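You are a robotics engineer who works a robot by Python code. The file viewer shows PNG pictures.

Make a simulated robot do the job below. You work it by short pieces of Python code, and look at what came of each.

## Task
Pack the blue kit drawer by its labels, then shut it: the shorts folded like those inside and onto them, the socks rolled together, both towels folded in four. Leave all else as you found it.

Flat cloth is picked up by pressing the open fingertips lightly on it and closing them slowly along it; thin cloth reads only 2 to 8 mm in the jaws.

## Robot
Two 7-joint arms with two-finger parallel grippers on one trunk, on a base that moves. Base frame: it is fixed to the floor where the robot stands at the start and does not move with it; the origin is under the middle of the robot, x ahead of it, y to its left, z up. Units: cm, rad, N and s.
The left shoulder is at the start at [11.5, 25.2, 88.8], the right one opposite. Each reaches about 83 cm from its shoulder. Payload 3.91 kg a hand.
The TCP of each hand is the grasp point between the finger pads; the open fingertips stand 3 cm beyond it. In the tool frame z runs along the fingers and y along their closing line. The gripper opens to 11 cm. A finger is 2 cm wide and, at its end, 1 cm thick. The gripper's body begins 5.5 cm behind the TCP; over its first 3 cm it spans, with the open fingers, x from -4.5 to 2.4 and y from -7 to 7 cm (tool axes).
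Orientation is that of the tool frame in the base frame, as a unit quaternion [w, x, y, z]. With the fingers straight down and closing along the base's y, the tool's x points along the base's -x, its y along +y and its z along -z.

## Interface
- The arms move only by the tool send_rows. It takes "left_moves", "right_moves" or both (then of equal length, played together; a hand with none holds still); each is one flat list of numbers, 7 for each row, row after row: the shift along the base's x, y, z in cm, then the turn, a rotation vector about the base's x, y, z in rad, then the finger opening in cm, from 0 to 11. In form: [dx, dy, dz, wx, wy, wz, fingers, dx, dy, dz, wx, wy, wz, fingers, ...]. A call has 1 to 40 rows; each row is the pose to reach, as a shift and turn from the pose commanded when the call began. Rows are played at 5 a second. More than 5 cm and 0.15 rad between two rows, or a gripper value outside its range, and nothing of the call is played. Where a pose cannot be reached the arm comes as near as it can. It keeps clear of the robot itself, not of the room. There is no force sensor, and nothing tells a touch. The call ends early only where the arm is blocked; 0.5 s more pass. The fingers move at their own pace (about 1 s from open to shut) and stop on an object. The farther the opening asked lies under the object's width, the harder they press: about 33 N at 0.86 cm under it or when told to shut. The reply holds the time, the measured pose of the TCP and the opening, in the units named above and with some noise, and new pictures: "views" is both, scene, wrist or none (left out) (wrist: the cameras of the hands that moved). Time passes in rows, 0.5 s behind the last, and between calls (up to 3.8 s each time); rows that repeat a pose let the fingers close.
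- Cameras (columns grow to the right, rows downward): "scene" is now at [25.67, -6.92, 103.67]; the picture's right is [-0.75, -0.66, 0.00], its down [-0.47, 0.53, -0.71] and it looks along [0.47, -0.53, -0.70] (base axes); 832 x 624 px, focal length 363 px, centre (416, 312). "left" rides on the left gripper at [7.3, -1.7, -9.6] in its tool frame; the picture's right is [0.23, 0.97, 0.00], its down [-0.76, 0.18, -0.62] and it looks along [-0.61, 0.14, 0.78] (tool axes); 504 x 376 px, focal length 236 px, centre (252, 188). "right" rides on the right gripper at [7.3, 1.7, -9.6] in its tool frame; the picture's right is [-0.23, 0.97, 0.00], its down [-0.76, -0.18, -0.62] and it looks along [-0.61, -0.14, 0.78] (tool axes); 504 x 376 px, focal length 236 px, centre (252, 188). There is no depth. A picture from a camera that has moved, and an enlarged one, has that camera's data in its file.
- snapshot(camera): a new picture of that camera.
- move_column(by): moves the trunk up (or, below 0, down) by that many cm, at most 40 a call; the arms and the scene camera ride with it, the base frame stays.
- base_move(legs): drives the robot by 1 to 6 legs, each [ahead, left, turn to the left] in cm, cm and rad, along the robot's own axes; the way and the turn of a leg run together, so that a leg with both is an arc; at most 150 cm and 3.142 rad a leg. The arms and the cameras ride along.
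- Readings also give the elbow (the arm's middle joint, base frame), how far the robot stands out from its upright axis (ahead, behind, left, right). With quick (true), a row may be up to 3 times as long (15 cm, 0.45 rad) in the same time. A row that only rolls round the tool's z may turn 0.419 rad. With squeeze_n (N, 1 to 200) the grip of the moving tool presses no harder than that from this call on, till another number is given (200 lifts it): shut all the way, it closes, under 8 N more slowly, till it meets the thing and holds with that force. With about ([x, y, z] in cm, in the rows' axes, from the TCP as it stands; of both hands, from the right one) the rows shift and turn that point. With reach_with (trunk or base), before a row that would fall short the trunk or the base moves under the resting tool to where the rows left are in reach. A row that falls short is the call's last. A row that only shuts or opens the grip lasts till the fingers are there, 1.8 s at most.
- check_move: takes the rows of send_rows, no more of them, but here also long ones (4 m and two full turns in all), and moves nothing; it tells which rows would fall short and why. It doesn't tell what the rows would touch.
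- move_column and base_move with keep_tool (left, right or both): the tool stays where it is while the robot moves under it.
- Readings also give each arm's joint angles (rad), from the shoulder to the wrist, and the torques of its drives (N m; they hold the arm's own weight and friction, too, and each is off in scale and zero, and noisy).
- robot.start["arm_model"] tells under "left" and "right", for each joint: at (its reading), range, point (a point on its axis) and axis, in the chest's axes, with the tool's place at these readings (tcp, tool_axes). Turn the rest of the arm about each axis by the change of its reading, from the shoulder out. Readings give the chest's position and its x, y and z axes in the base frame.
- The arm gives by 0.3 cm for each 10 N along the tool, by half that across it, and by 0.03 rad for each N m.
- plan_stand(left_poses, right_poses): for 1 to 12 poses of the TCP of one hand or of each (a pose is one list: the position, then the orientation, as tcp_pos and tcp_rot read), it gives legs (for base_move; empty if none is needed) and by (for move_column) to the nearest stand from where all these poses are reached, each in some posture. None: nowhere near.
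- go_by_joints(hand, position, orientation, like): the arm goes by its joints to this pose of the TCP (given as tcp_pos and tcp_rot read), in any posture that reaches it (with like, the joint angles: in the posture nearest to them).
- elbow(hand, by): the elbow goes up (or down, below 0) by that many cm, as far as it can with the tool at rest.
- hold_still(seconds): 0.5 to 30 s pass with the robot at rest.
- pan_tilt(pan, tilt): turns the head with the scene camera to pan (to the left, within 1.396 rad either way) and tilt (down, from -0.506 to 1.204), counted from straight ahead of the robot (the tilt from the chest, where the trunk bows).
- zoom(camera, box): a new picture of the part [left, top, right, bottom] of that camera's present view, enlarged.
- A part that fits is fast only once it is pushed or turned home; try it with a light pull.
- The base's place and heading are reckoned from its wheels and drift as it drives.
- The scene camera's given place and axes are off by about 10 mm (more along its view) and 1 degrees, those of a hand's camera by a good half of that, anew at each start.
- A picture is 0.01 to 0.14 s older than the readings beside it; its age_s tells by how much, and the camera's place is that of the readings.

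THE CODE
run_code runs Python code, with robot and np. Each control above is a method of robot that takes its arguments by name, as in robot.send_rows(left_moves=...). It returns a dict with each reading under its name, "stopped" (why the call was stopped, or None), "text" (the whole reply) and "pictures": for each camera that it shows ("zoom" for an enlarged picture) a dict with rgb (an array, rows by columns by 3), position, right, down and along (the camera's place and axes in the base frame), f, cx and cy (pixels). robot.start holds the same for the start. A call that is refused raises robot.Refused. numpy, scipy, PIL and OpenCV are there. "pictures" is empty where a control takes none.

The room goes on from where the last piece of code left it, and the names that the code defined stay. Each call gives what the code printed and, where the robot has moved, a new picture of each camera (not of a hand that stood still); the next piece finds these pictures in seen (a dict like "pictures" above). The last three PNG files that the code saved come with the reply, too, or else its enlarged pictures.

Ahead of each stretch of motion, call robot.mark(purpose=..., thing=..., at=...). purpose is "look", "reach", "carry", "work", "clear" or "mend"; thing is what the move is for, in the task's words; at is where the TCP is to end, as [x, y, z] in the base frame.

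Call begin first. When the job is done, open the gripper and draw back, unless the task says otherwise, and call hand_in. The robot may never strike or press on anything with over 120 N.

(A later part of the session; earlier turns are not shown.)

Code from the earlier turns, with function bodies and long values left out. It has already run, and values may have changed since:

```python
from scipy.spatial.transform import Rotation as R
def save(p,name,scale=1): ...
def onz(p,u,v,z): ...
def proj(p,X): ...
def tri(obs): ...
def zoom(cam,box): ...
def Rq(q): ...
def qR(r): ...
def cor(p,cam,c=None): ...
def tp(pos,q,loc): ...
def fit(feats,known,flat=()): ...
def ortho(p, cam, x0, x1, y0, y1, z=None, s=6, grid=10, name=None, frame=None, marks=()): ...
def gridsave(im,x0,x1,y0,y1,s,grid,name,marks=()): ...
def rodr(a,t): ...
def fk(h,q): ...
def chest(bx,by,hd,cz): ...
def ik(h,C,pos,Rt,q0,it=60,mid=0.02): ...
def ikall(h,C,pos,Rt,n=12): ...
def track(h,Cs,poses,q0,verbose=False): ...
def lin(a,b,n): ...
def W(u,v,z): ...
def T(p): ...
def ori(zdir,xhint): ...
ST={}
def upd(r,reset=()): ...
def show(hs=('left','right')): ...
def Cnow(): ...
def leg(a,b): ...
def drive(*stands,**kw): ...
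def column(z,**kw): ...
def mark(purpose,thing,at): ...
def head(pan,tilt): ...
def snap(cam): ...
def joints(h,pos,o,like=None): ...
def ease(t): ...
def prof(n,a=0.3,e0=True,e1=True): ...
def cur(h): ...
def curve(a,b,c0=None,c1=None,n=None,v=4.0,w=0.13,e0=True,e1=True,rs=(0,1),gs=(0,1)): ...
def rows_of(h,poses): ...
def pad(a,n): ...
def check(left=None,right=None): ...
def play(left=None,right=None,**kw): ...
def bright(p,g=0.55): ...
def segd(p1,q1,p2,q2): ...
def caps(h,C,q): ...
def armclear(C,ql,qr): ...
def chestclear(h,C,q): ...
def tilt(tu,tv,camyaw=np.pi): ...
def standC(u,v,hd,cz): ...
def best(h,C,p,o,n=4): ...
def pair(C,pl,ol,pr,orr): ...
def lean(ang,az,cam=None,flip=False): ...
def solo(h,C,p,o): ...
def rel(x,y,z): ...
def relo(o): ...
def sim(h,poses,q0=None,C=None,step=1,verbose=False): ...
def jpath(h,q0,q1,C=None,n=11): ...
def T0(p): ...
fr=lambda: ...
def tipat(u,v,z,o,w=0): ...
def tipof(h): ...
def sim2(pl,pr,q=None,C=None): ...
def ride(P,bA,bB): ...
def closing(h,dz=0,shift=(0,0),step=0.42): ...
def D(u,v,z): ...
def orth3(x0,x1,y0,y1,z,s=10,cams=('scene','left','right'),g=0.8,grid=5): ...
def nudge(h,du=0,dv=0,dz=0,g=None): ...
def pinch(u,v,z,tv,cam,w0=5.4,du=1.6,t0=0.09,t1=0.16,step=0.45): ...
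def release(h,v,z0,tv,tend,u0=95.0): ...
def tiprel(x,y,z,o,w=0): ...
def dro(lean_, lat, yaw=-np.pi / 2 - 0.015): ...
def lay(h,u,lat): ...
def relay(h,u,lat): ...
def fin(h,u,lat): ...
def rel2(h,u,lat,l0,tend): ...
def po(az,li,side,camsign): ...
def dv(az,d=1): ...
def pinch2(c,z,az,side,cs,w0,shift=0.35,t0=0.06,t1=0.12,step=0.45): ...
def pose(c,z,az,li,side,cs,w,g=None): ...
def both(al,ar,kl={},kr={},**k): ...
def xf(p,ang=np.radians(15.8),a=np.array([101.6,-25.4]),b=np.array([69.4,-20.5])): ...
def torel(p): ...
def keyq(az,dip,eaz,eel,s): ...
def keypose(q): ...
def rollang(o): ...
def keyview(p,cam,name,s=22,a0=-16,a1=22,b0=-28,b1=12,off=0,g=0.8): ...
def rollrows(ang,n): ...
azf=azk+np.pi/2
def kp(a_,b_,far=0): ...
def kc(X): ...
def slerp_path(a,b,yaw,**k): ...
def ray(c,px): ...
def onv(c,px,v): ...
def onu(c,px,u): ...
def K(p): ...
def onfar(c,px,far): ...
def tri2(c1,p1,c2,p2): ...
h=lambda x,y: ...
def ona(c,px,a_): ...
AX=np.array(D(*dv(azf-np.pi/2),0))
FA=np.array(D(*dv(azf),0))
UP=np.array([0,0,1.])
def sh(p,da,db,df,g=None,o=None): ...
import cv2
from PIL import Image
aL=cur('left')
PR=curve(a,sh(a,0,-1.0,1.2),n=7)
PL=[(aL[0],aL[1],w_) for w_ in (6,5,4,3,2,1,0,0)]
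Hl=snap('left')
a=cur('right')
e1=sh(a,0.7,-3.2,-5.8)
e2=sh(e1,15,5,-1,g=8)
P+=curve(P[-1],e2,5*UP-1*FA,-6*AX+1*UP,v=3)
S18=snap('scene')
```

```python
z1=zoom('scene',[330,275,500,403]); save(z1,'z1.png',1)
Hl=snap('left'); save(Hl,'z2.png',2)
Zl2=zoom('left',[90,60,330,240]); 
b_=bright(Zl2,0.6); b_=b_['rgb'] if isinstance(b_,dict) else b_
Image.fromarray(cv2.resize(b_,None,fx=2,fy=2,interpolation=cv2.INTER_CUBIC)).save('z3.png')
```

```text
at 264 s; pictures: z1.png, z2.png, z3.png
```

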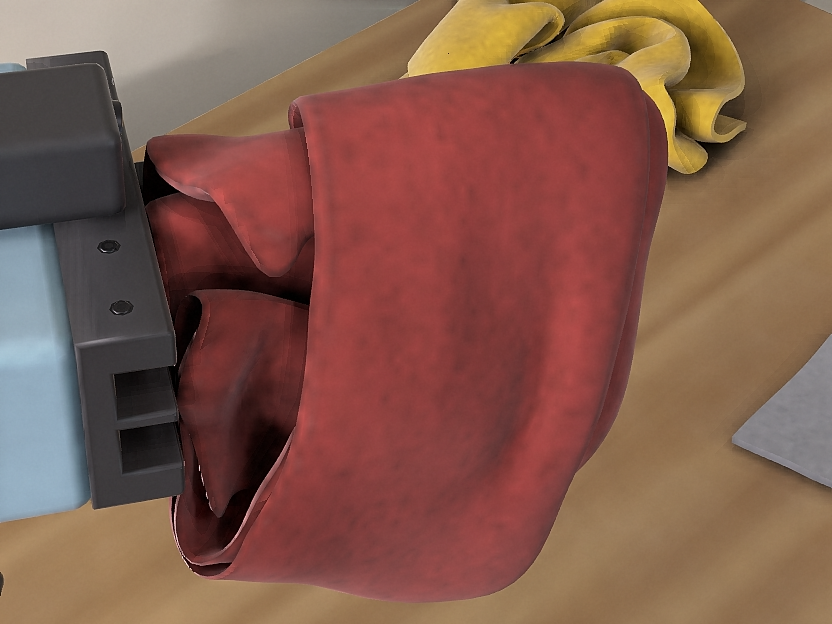

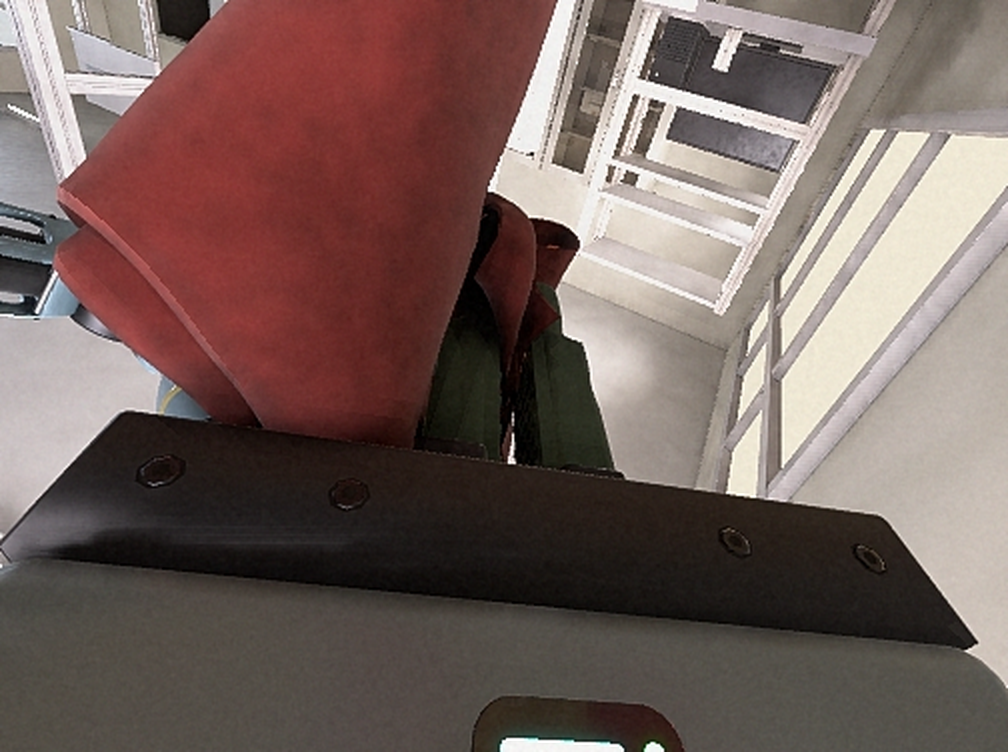

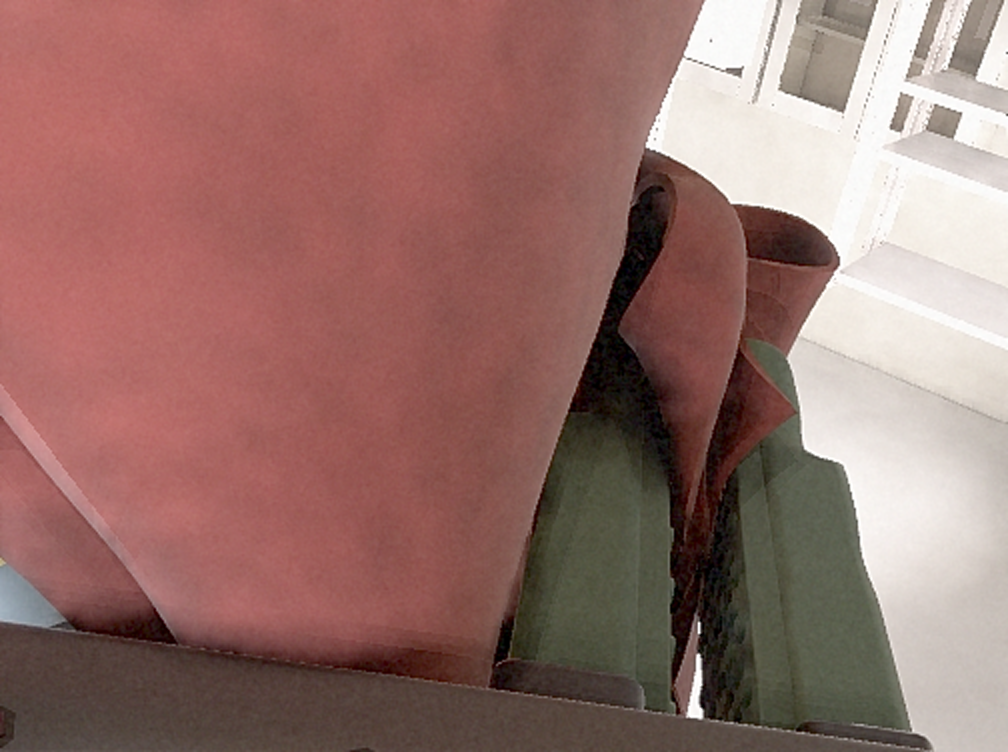

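```python
pk=cur('left')[0].copy(); O0=np.array(W(*kp(0,0,0)[0],kp(0,0,0)[1]))
def KP(a_,b_,f_): return O0+a_*AX+b_*UP+f_*FA
def oend(t,yaw=0.0):
    z=-AX*np.cos(t)-UP*np.sin(t); z=R.from_rotvec([0,0,yaw]).apply(z)
    y=np.cross(z,UP); y/=np.linalg.norm(y); x=np.cross(y,z)
    return R.from_matrix(np.c_[x,y,z])
def tipp(p,o,w): return (np.array(p)-3*o.apply([0,0,1]),o,w)
C=Cnow(); a=cur('right')
print('cur axes',a[1].as_matrix().round(2).T)
for t in (0.15,0.3,0.45):
    o=oend(t); print(t,o.apply([1,0,0]).round(2),(a[1].inv()*o).magnitude())
    g=tipp(KP(10,-4,-4),o,0)
    P=curve(a,g,2*AX-5*UP,4*AX+3*UP,v=3.5)
    g2=tipp(KP(-3,-7,-4),o,0); g3=tipp(KP(-3,-20,-6),o,0)
    P2=curve(g,g2,v=3)+curve(g2,g3,v=3)
    sim('right',P); sim('right',P+P2)
```

```text
cur axes [[ 0.44  0.89 -0.1 ]
 [ 0.89 -0.42  0.2 ]
 [ 0.13 -0.18 -0.97]]
0.15 [0.07 0.13 0.99] 1.535454284751647
right err 0.00 margin 0.36 chest 19.6 end [ 1.2   0.45 -0.59  1.3   2.2  -1.59  1.92]
right err 0.00 margin 0.36 chest 16.8 end [ 0.9   0.27 -0.69  1.34  1.96 -1.39  1.72]
0.3 [0.13 0.27 0.96] 1.3871424731760145
right err 0.00 margin 0.36 chest 19.6 end [ 1.3   0.52 -0.73  1.34  2.18 -1.55  1.94]
right err 0.00 margin 0.36 chest 18.7 end [ 0.97  0.34 -0.8   1.42  1.91 -1.32  1.81]
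0.45 [0.19 0.39 0.9 ] 1.2391638344876306
right err 0.00 margin 0.36 chest 19.6 end [ 1.42  0.57 -0.88  1.37  2.17 -1.52  1.97]
right err 0.00 margin 0.36 chest 19.6 end [ 1.09  0.4  -0.94  1.49  1.88 -1.25  1.92]
at 264 s; pictures: none, as the robot has not moved
```

```python
o=oend(0.3); g=tipp(KP(9,-4.5,-4),o,0)
P=curve(a,g,2*AX-5*UP,4*AX+3*UP,v=3.5)
print(check(right=P))
mark('mend','socks',g[0])
play(right=P)
show(('right',))
Hr=snap('right'); cr=cor(Hr,'right')
b_=bright(Hr,0.7); b_=b_['rgb'] if isinstance(b_,dict) else b_
im=cv2.resize(b_,None,fx=2,fy=2,interpolation=cv2.INTER_CUBIC).copy()
for f_ in range(-10,5,2):
    for b in range(-16,5,2):
        x,y=proj(cr,KP(2,b,f_))*2
        cv2.circle(im,(int(x),int(y)),2,(0,255,0),-1)
        if f_==-10 : cv2.putText(im,str(b),(int(x)-30,int(y)),0,0.4,(0,255,0),1)
        if b==4: cv2.putText(im,str(f_),(int(x),int(y)-5),0,0.4,(0,255,0),1)
Image.fromarray(im).save('z2.png')
```

```text
every row is in reach
right T [ 58.64 -54.05 110.96] cmd-meas [ 0.08  0.   -0.17] rot 0.007 w 0.0 q [ 1.54  0.66 -1.22  1.36  2.54 -1.33  1.75] tq [23.97  1.35  9.15  1.79  0.83  0.04 -0.09] elb [ 20.38 -59.33 114.42]
base [35.07 -8.74] -0.899 chest z 122.59 t 266.8 out [62.0, 28.0, 56.0, 51.0]
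at 267 s; pictures: scene, right, z2.png
```

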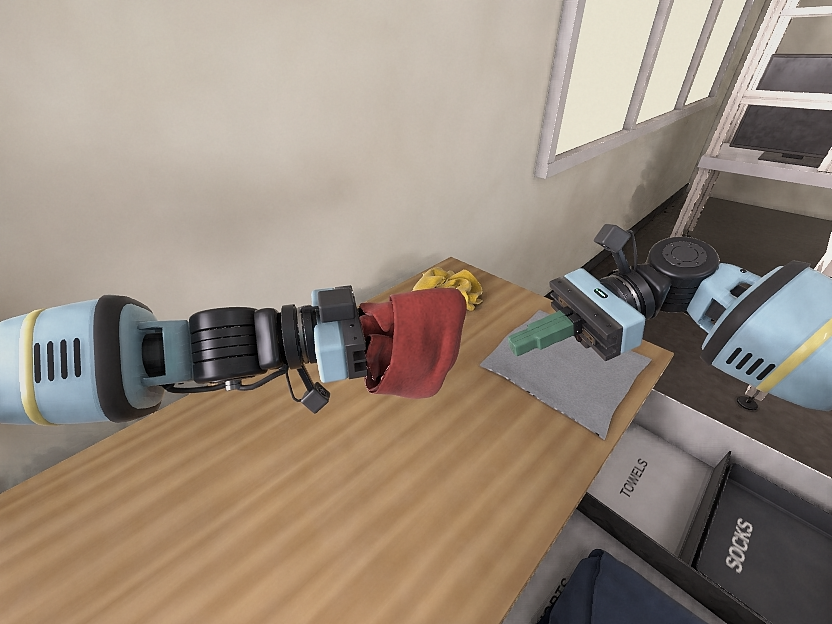

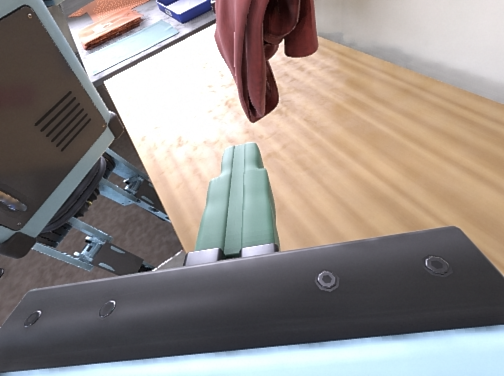

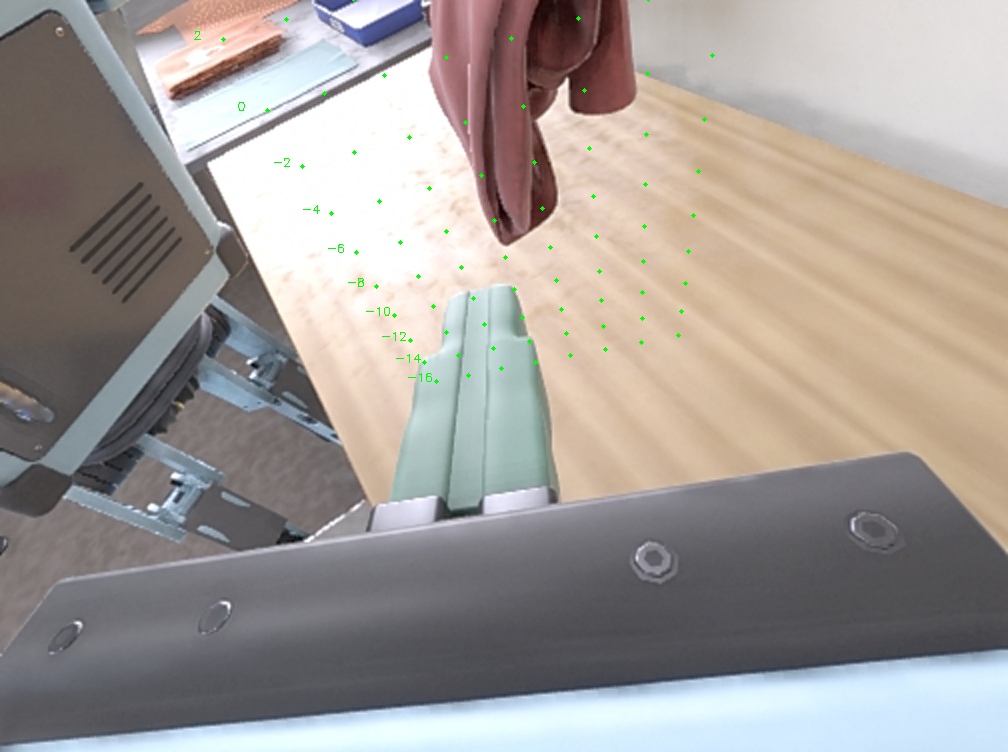

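```python
Zr2=zoom('right',[180,0,360,135]); crz=cor(Zr2,'right')
b_=bright(Zr2,0.7); b_=b_['rgb'] if isinstance(b_,dict) else b_
Image.fromarray(cv2.resize(b_,None,fx=2,fy=2,interpolation=cv2.INTER_CUBIC)).save('z2.png')
z1=zoom('scene',[330,275,500,403]); cz=cor(z1,'scene')
for nm,ps,pr in [('low corner',(505,590),h(510,243)),('inner bulge',(600,445),h(520,200))]:
    p_,e=tri2(cz,ps,cr,pr); print(nm,K(p_),round(e,2))
for nm,pr,aa in [('far wall edge',h(556,190),(-4,-2,0,2)),('outer cuff',h(600,112),(1,2,3)),('inner cuff',h(550,85),(1,2,3)),('inner leg edge',h(528,130),(2,3,4))]:
    print(nm,[ona(cr,pr,x).tolist() for x in aa])
```

```text
low corner [-1.2 -9.8 -3.9] 0.09
inner bulge [ 1.4 -6.  -3. ] 0.38
far wall edge [[-4.0, -9.4, -1.1], [-2.0, -8.1, -1.2], [0.0, -6.7, -1.3], [2.0, -5.3, -1.4]]
outer cuff [[1.0, -3.3, 0.6], [2.0, -2.8, 0.5], [3.0, -2.3, 0.3]]
inner cuff [[1.0, -2.0, -1.0], [2.0, -1.6, -1.1], [3.0, -1.1, -1.1]]
inner leg edge [[2.0, -2.8, -2.0], [3.0, -2.2, -2.0], [4.0, -1.7, -2.0]]
at 267 s; pictures: z2.png
```

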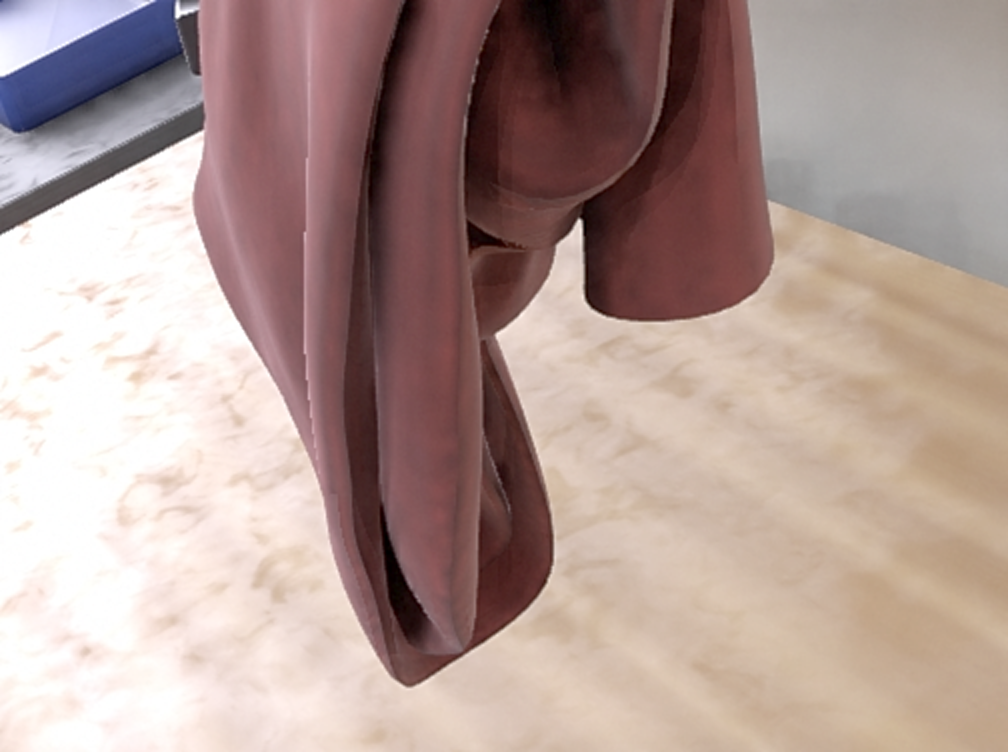

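```python
a=cur('right'); o1=oend(0.2); o2=oend(0.08)
k1=tipp(KP(-0.1,-5.0,-0.6),o1,0); k2=tipp(KP(-0.8,-4.5,-4.4),o1,0); k3=tipp(KP(-4,-6,-5.8),o2,0); k4=tipp(KP(-4,-19,-7.5),o2,0)
P=curve(a,k1,-2*AX+2.0*FA,4*AX,v=2.2)+curve(k1,k2,n=3)+curve(k2,k3,-1*FA-1*AX,1*UP+0.7*AX,n=3,e1=False)+curve(k3,k4,v=2.2,e0=False)
sim('right',P); print(len(P),check(right=P))
mark('mend','socks',k4[0])
play(right=P)
show()
S18=snap('scene')
keyview(S18,'scene','k1.png',s=14,a0=-20,a1=22,b0=-42,b1=12,off=-3)
```

```text
right err 0.00 margin 0.54 chest 15.8 end [ 0.83  0.26 -0.64  1.41  1.98 -1.39  1.73]
19 every row is in reach
left T [ 69.71 -43.21 114.74] cmd-meas [ 0.01 -0.07 -0.2 ] rot 0.003 w 0.65 q [ 1.76  0.9  -1.65  2.02 -2.49 -0.1  -2.35] tq [14.23  0.92 10.09 -0.66  0.18 -1.04 -0.12] elb [ 90.13   1.81 119.5 ]
right T [ 62.18 -41.11  95.79] cmd-meas [ 0.07 -0.07 -0.15] rot 0.008 w 0.0 q [ 1.11  0.47 -1.18  1.41  2.47 -1.1   1.5 ] tq [21.45  0.24  7.4   3.68  0.68 -0.09 -0.03] elb [ 22.49 -53.3  102.01]
base [35.07 -8.74] -0.899 chest z 122.55 t 270.9 out [54.0, 28.0, 56.0, 46.0]
at 271 s; pictures: scene, right, k1.png
```

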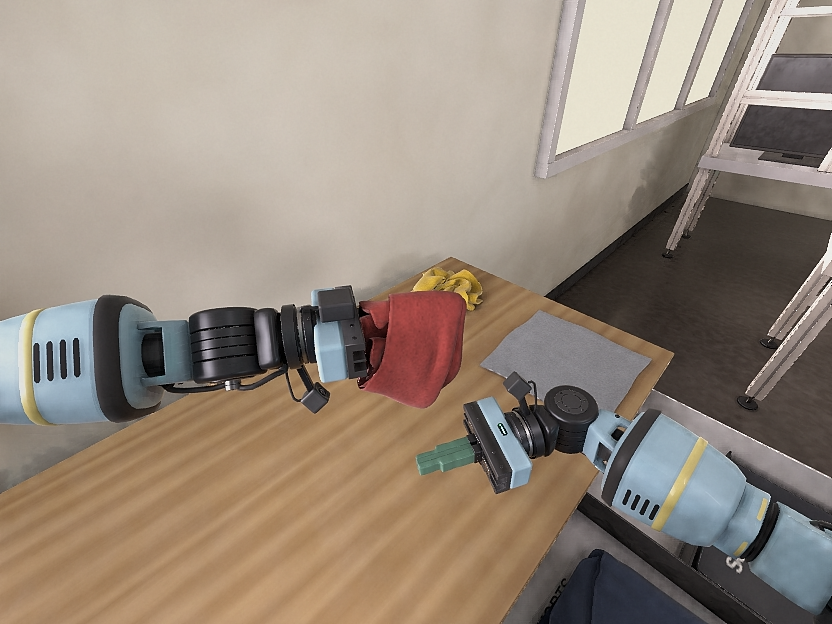

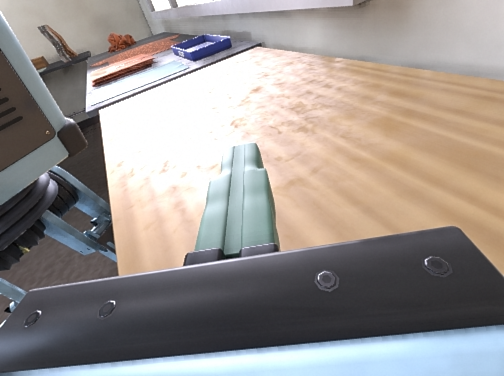

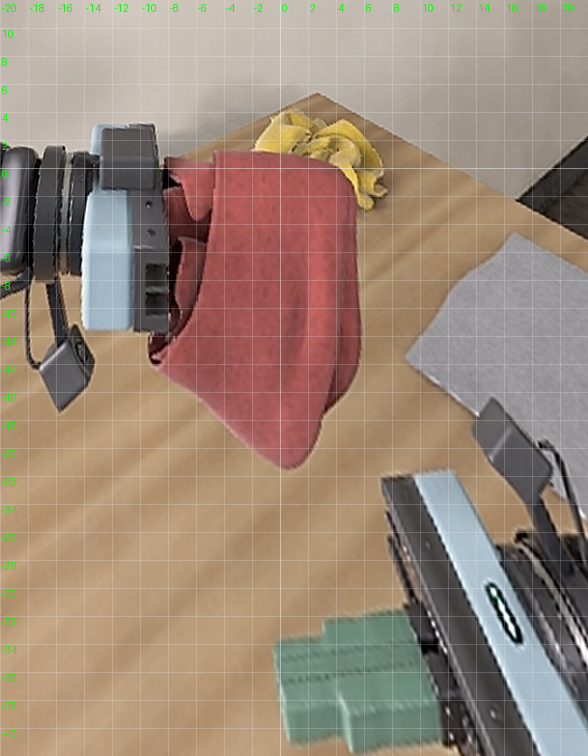

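```python
a=cur('right'); o2=oend(0.08)
k1=tipp(KP(3.5,-9.3,-3.6),o2,6.5)
P=curve(a,k1,6*AX,2*AX-4*UP,v=3)
print(len(P),check(right=P))
mark('mend','socks',k1[0])
play(right=P)
Hr=snap('right'); cr=cor(Hr,'right')
b_=bright(Hr,0.7); b_=b_['rgb'] if isinstance(b_,dict) else b_
im=cv2.resize(b_,None,fx=2,fy=2,interpolation=cv2.INTER_CUBIC).copy()
for f_ in range(-10,5,2):
    for b in range(-16,5,2):
        x,y=proj(cr,KP(-2,b,f_))*2
        cv2.circle(im,(int(x),int(y)),2,(0,255,0),-1)
        if f_==-10 : cv2.putText(im,str(b),(int(x)-30,int(y)),0,0.4,(0,255,0),1)
        if b==-16: cv2.putText(im,str(f_),(int(x),int(y)+15),0,0.4,(0,255,0),1)
Image.fromarray(im).save('z2.png')
z1=zoom('scene',[330,275,530,425]); cz=cor(z1,'scene'); save(z1,'z1.png',1)
```

```text
7 every row is in reach
at 273 s; pictures: scene, right, z2.png, z1.png
```

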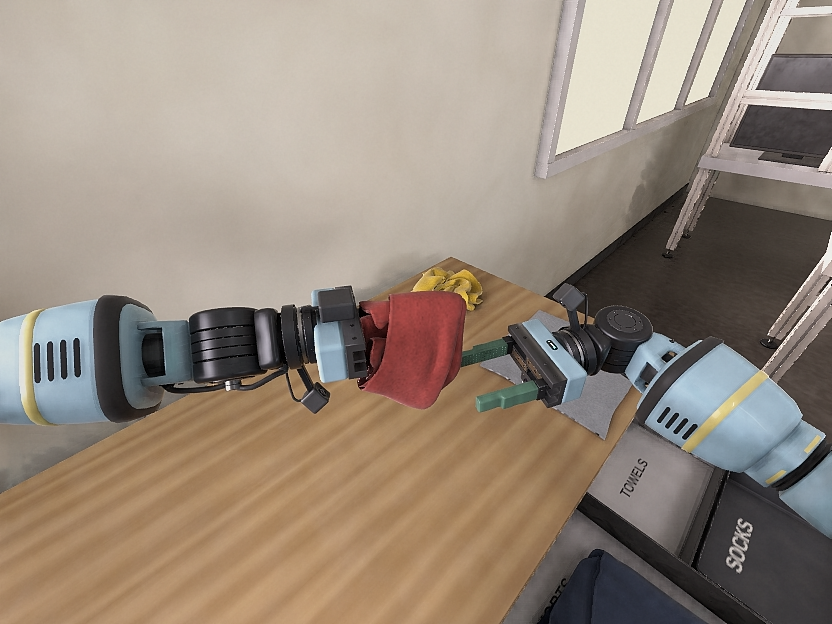

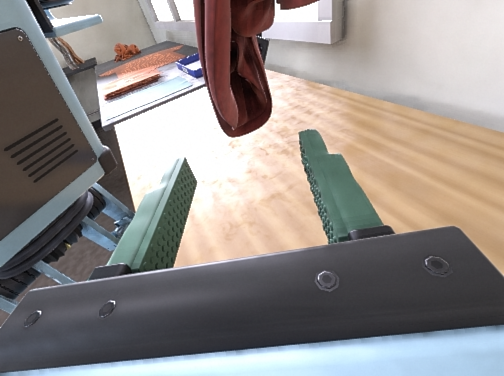

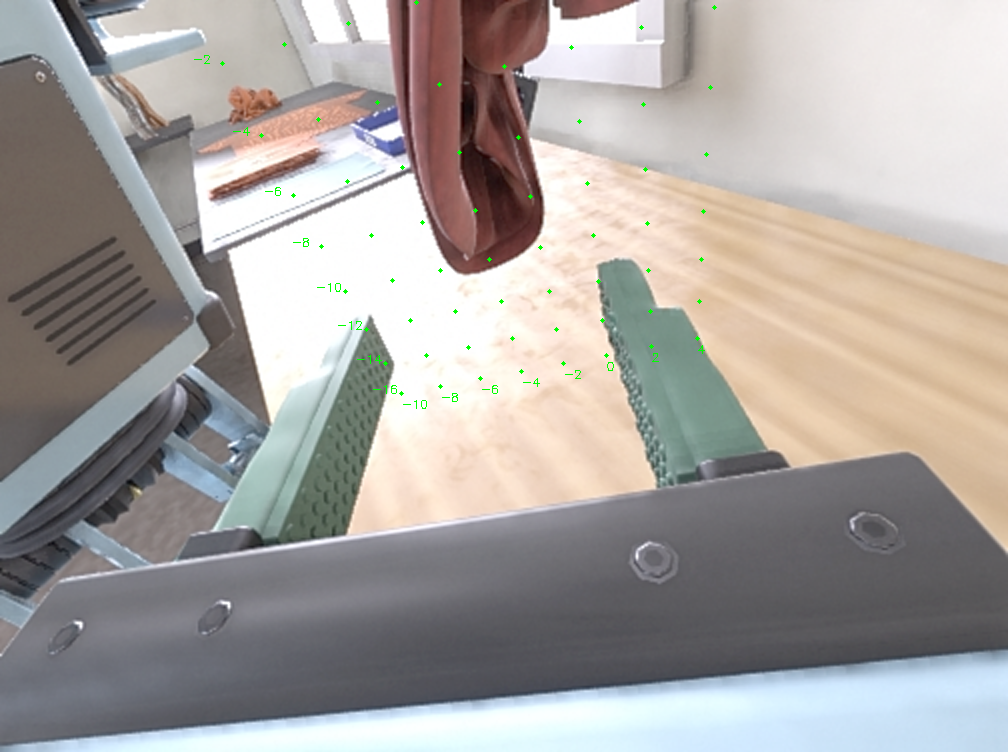

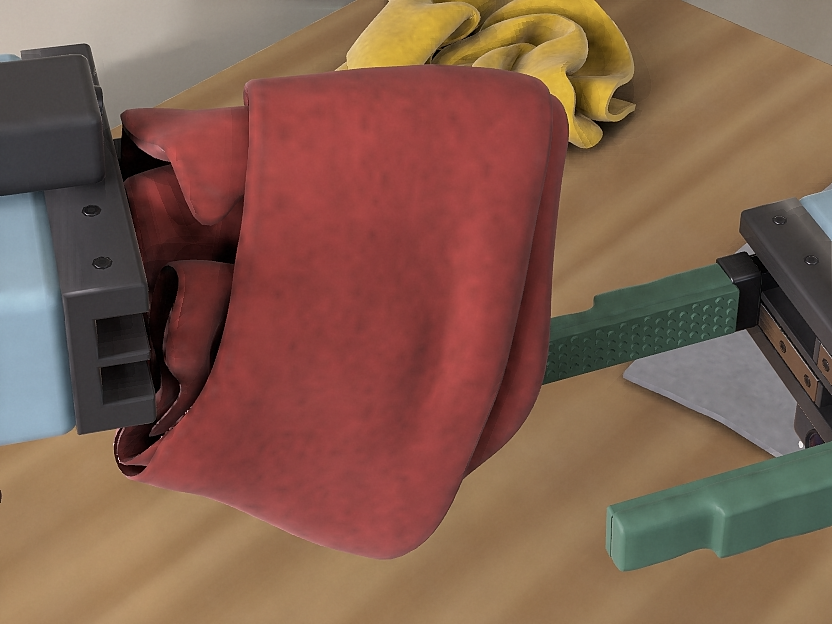

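```python
a=cur('right'); o2=oend(0.04)
k2=tipp(KP(-4.6,-8.4,-3.7),o2,6.5)
P=curve(a,k2,v=2.5)+[(k2[0],k2[1],w_) for w_ in (4,1.5,0,0)]
ctr=KP(0,1,-1.2); r0=k2[0]-ctr; rad=r0-AX*(r0@AX)
Psw=[]
for t in prof(14):
    th=2.15*t; Rr=R.from_rotvec(-AX*th)
    Psw.append((ctr+AX*(r0@AX+1.0*t)+Rr.apply(rad)*(1+0.02*t),R.from_rotvec(-AX*th*0.72)*k2[1],0))
print([K(p_[0]).tolist() for p_ in Psw[::3]],K(Psw[-1][0]))
sim('right',P+Psw); print(len(P),check(right=P+Psw))
```

```text
[[-1.6, -8.1, -4.3], [-1.4, -6.1, -7.7], [-1.1, -1.2, -10.6], [-0.8, 4.5, -10.3], [-0.6, 7.9, -8.2]] [-0.6  8.3 -7.7]
right err 13.08 margin 0.00 chest 17.3 end [ 1.79  0.62 -1.45  1.66  2.86 -0.95  3.  ]
9 right hand would fall short: row 20, 21, 22, 23 (row 20: joint 5, 7 at its end (1 is at the shoulder); short by 1.0 cm and 0.07 rad; another posture of the arm reaches the last pose; with reach_with the robot looks for a place from which the rows are in reach)
at 273 s; pictures: scene
```

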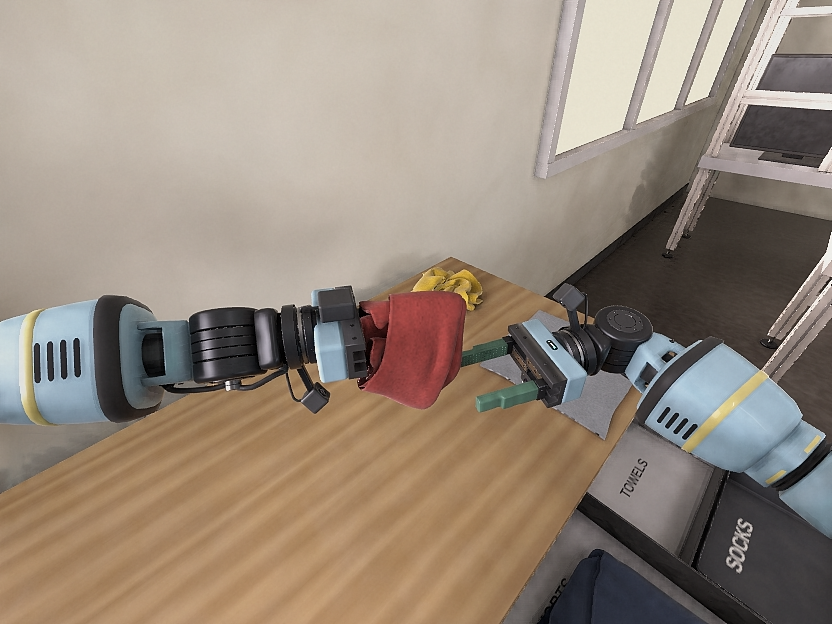

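```python
Psw=[]
for t in prof(13):
    th=2.0*t; Rr=R.from_rotvec(-AX*th)
    Psw.append((ctr+AX*(r0@AX+1.2*t)+Rr.apply(rad)*(1+0.0*t),R.from_rotvec(-AX*1.0*t)*k2[1],0))
sim('right',P+Psw); r_=check(right=P+Psw); print(r_)
if 'every row' in r_:
    mark('mend','socks',Psw[-1][0])
    play(right=P+Psw); show()
    z1=zoom('scene',[300,220,580,430]); cz=cor(z1,'scene'); save(z1,'z1.png',1)
    Hl=snap('left'); save(Hl,'z2.png',2)
```

```text
right err 0.00 margin 0.08 chest 17.3 end [ 1.54  0.6  -1.14  1.73  2.69 -0.97  2.93]
every row is in reach
left T [ 69.71 -43.21 114.72] cmd-meas [ 0.01 -0.07 -0.18] rot 0.004 w 0.63 q [ 1.76  0.9  -1.65  2.02 -2.49 -0.1  -2.35] tq [14.21  0.97  9.33 -0.76  0.19 -1.05 -0.16] elb [ 90.15   1.82 119.39]
right T [ 60.96 -41.17 121.72] cmd-meas [ 0.03  0.02 -0.18] rot 0.004 w 0.78 q [ 1.56  0.61 -1.16  1.73  2.71 -0.96  2.92] tq [22.71  0.72  8.8   1.61  0.7   0.17 -0.02] elb [ 21.88 -59.29 114.6 ]
base [35.07 -8.74] -0.899 chest z 122.5 t 283.6 out [55.0, 28.0, 56.0, 50.0]
at 284 s; pictures: scene, right, z1.png, z2.png
```

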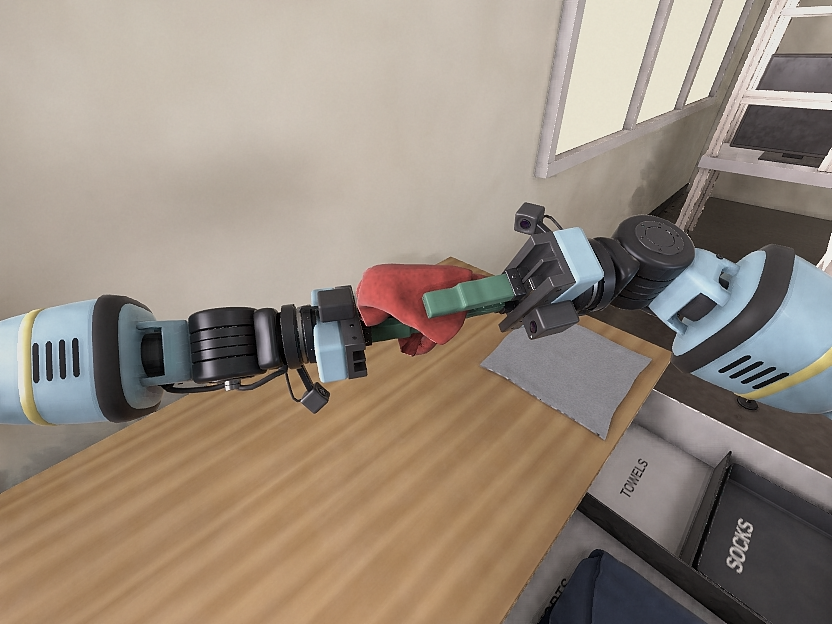

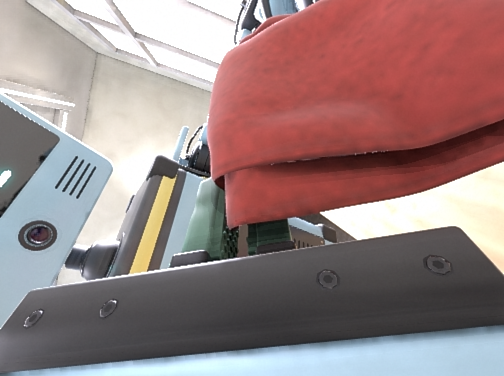

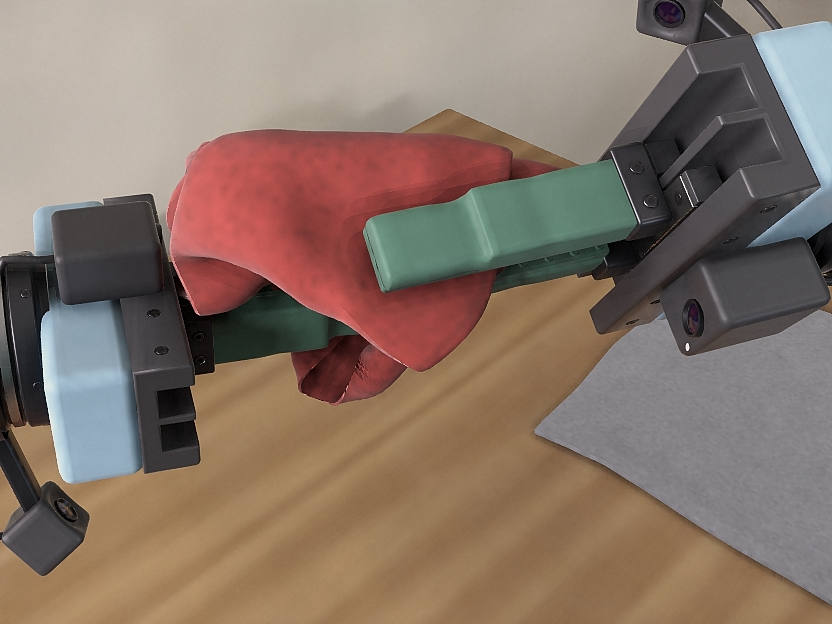

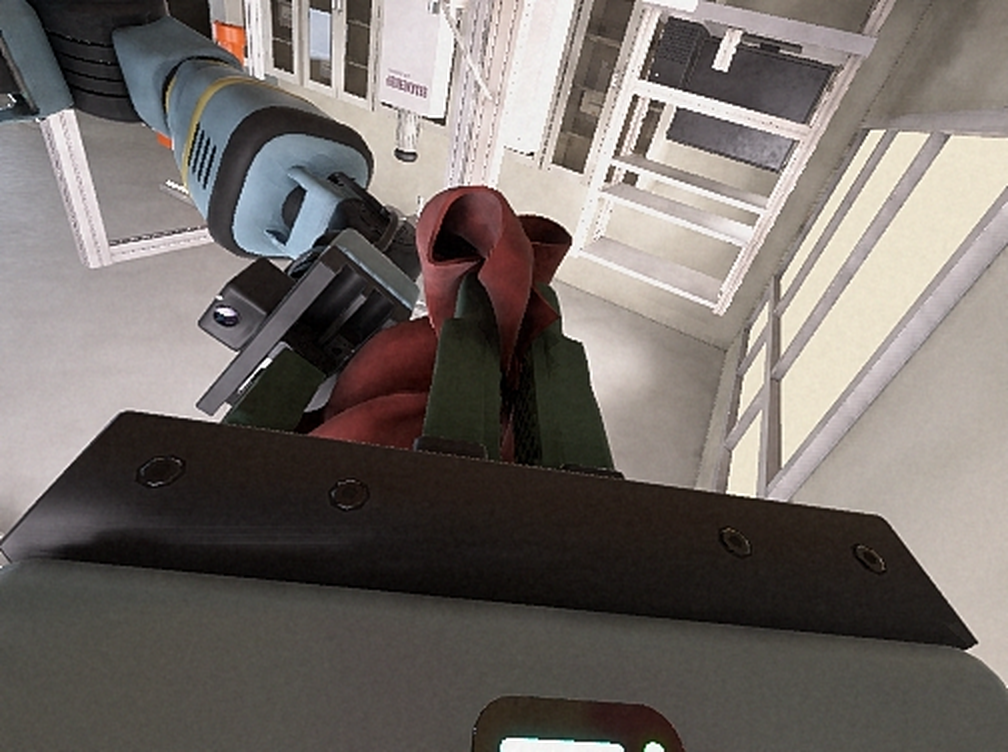

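```python
back=Psw[::-1][1:]+[(k2[0],k2[1],0)]
back=back[1::2]+[back[-1]] if False else back
P=[p_ for p_ in back]
P+=[(k2[0],k2[1],3.0)]
k1=tipp(KP(4.5,-6.5,-2.6),oend(0.04),3.6)
P+=curve(P[-1],k1,3*AX,-1*UP-1*AX,v=3,gs=(0,0.4))
print(len(P),check(right=P))
mark('mend','socks',k1[0])
play(right=P)
def rview(a_,name='z2.png',box=None):
    Hr=snap('right') if box is None else zoom('right',box); cr=cor(Hr,'right')
    b_=bright(Hr,0.7); b_=b_['rgb'] if isinstance(b_,dict) else b_
    im=cv2.resize(b_,None,fx=2,fy=2,interpolation=cv2.INTER_CUBIC).copy()
    for f_ in range(-10,7,2):
        for b in range(-16,7,2):
            x,y=proj(cr,KP(a_,b,f_))*2
            cv2.circle(im,(int(x),int(y)),2,(0,255,0),-1)
            cv2.putText(im,'%d,%d'%(f_,b),(int(x)+3,int(y)),0,0.33,(0,255,0),1)
    Image.fromarray(im).save(name); return cr
cr=rview(-2,box=[150,0,370,165])
z1=zoom('scene',[330,275,530,425]); cz=cor(z1,'scene'); save(z1,'z1.png',1)
```

```text
19 every row is in reach
at 288 s; pictures: scene, right, z2.png, z1.png
```

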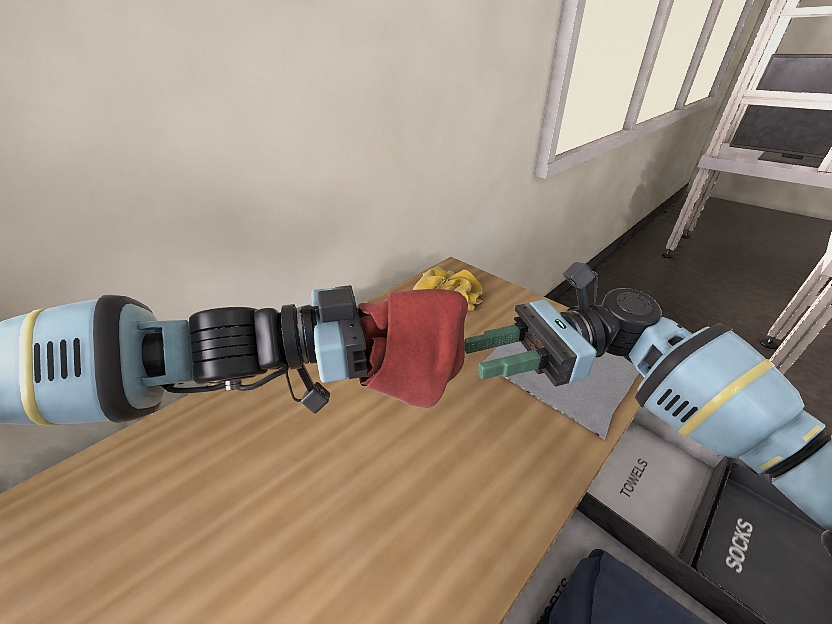

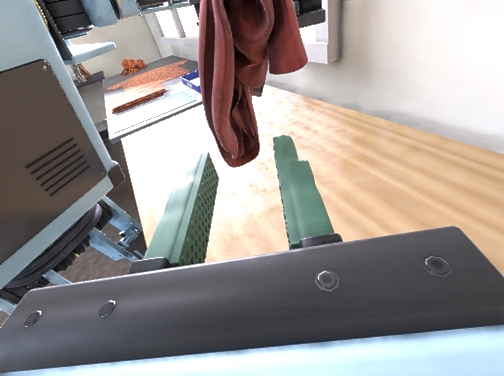

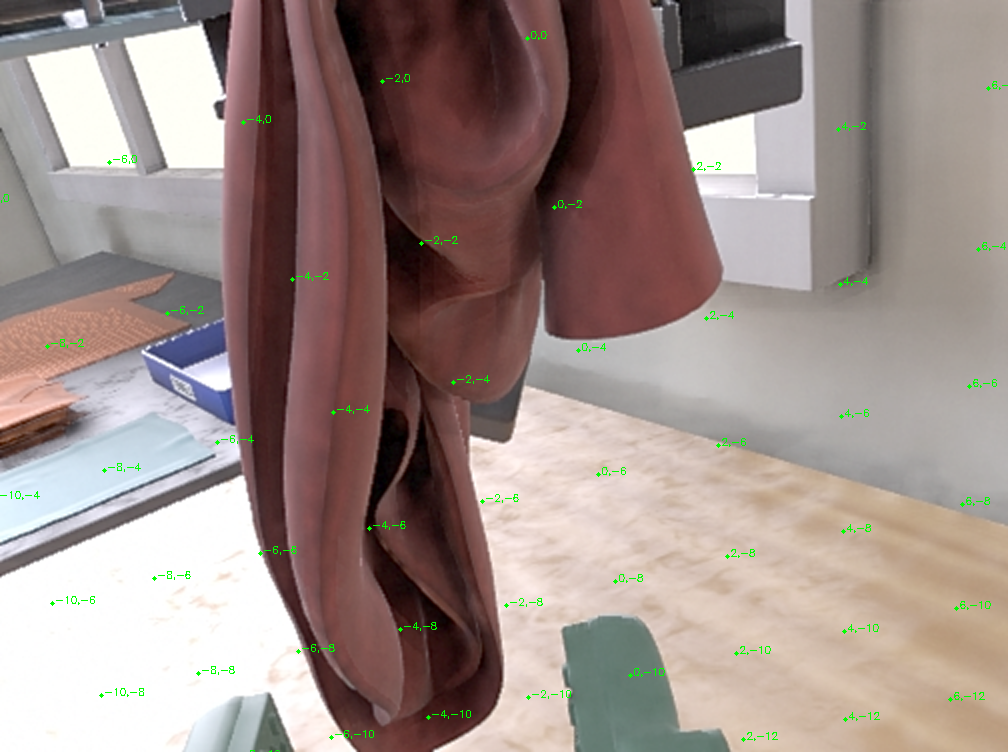

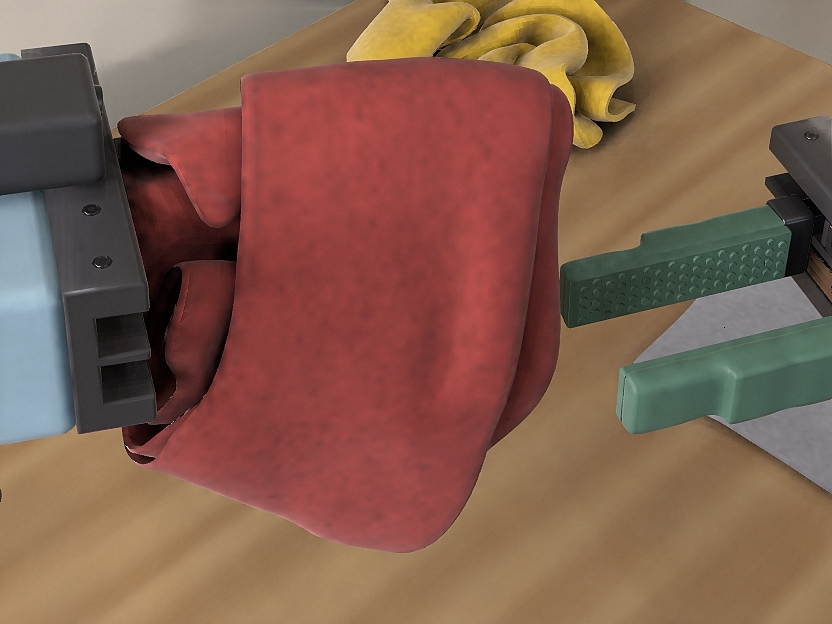

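```python
a=cur('right'); o2=oend(0.04)
k1=tipp(KP(0.2,-5.6,-0.1),o2,3.0); k2=tipp(KP(-0.5,-5.6,-2.5),o2,3.0); k3=tipp(KP(-5.3,-5.6,-2.4),o2,3.0)
P=curve(a,k1,1.5*FA-0.5*AX,2*AX,n=4)+curve(k1,k2,n=2)+curve(k2,k3,n=3)
k4=tipp(KP(-5.3,-5.6,-2.8),o2,0)
P+=[(k4[0],o2,1.2),k4,k4]
k5=tipp(KP(-3.3,-15.5,-2.8),o2,0)
P+=curve(k4,k5,v=1.8)
print(len(P),check(right=P))
mark('mend','socks',k5[0])
play(right=P); show()
z1=zoom('scene',[310,275,550,455]); cz=cor(z1,'scene'); save(z1,'z1.png',1)
```

```text
20 every row is in reach
left T [ 69.7  -43.2  114.67] cmd-meas [ 0.02 -0.08 -0.13] rot 0.008 w 0.65 q [ 1.75  0.9  -1.65  2.02 -2.49 -0.09 -2.36] tq [16.08 -0.01 12.2  -0.69  0.47 -1.67 -0.05] elb [ 90.13   1.83 119.41]
right T [ 65.89 -44.11  99.36] cmd-meas [ 0.05 -0.07 -0.34] rot 0.015 w 0.56 q [ 1.14  0.34 -1.01  1.23  2.4  -1.24  1.58] tq [19.74  0.21  4.63  3.44 -0.16 -0.1  -0.16] elb [ 26.66 -52.15 101.91]
base [35.07 -8.74] -0.899 chest z 122.53 t 297.4 out [59.0, 28.0, 56.0, 42.0]
at 298 s; pictures: scene, right, left, z1.png
```

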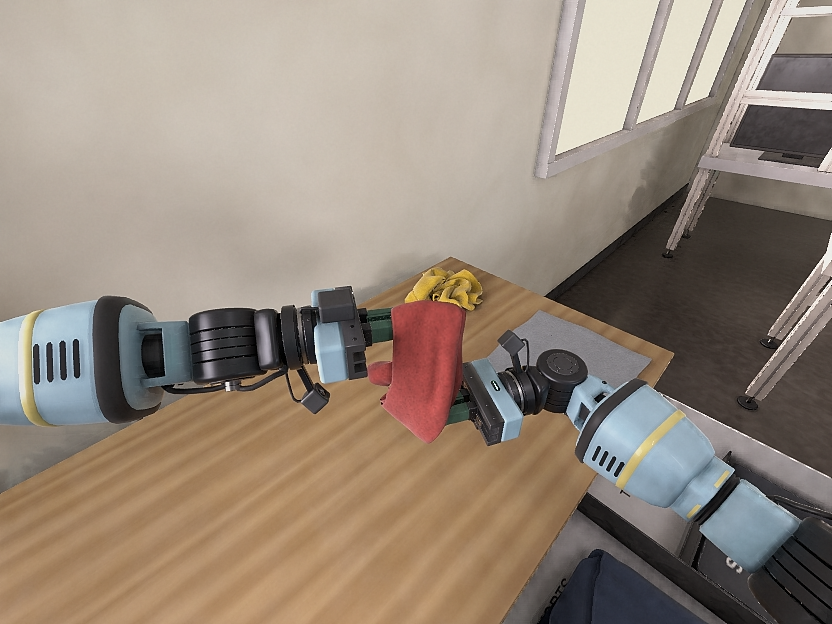

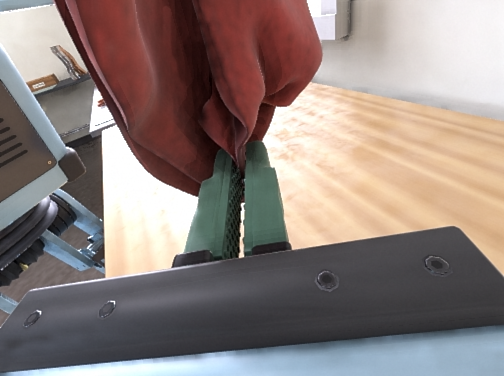

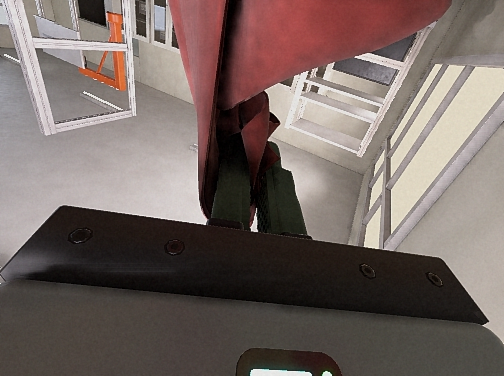

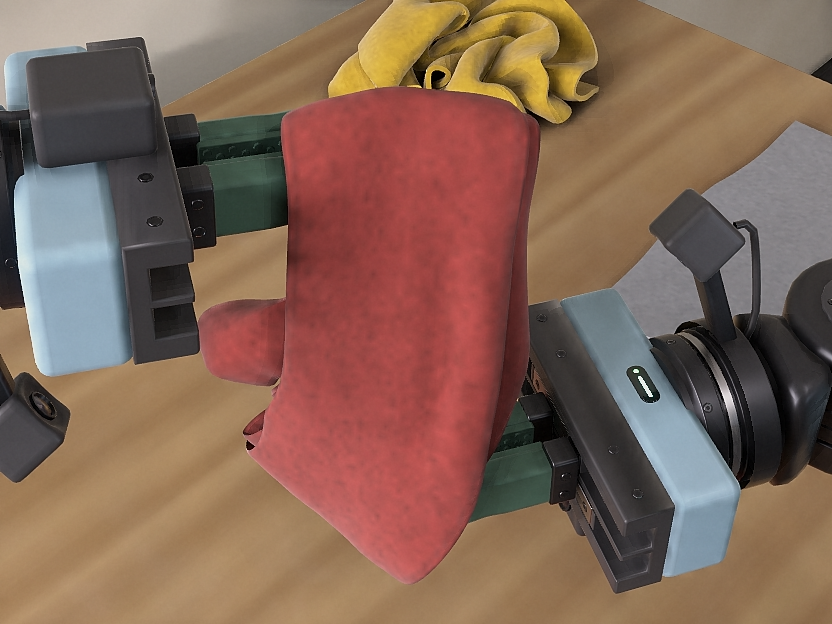

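```python
a=cur('right'); o2=oend(0.04)
k1=tipp(KP(-3.3,-14.8,-2.8),o2,3.0)
ow=po(azf,0.45,-0.25,1)
k2=tipp(KP(15,-2,-6),ow,9)
P=[k1]+curve(k1,k2,13*AX,2*AX-7*UP,v=3.5,rs=(0.2,1),gs=(0.4,1))
sim('right',P); print(len(P),check(right=P))
mark('clear','socks',k2[0])
play(right=P); show()
S18=snap('scene')
keyview(S18,'scene','k1.png',s=14,a0=-20,a1=22,b0=-42,b1=12,off=2.3)
```

```text
right err 0.00 margin 0.39 chest 15.3 end [ 2.15  0.62 -1.6   2.03  1.33 -1.58  2.61]
24 every row is in reach
left T [ 69.7  -43.19 114.71] cmd-meas [ 0.02 -0.09 -0.17] rot 0.006 w 0.61 q [ 1.75  0.9  -1.65  2.02 -2.49 -0.09 -2.35] tq [14.13  0.68  9.89  0.17  0.23 -1.13 -0.2 ] elb [ 90.13   1.83 119.41]
right T [ 54.61 -54.42 115.19] cmd-meas [ 0.06 -0.04 -0.17] rot 0.005 w 9.04 q [ 2.02  0.62 -1.45  2.03  1.27 -1.69  2.58] tq [20.6   0.17  8.81 -0.56 -0.26  0.05 -0.09] elb [ 22.25 -59.6  127.1 ]
base [35.07 -8.74] -0.899 chest z 122.57 t 303.3 out [54.0, 28.0, 56.0, 48.0]
at 304 s; pictures: scene, right, left, k1.png
```

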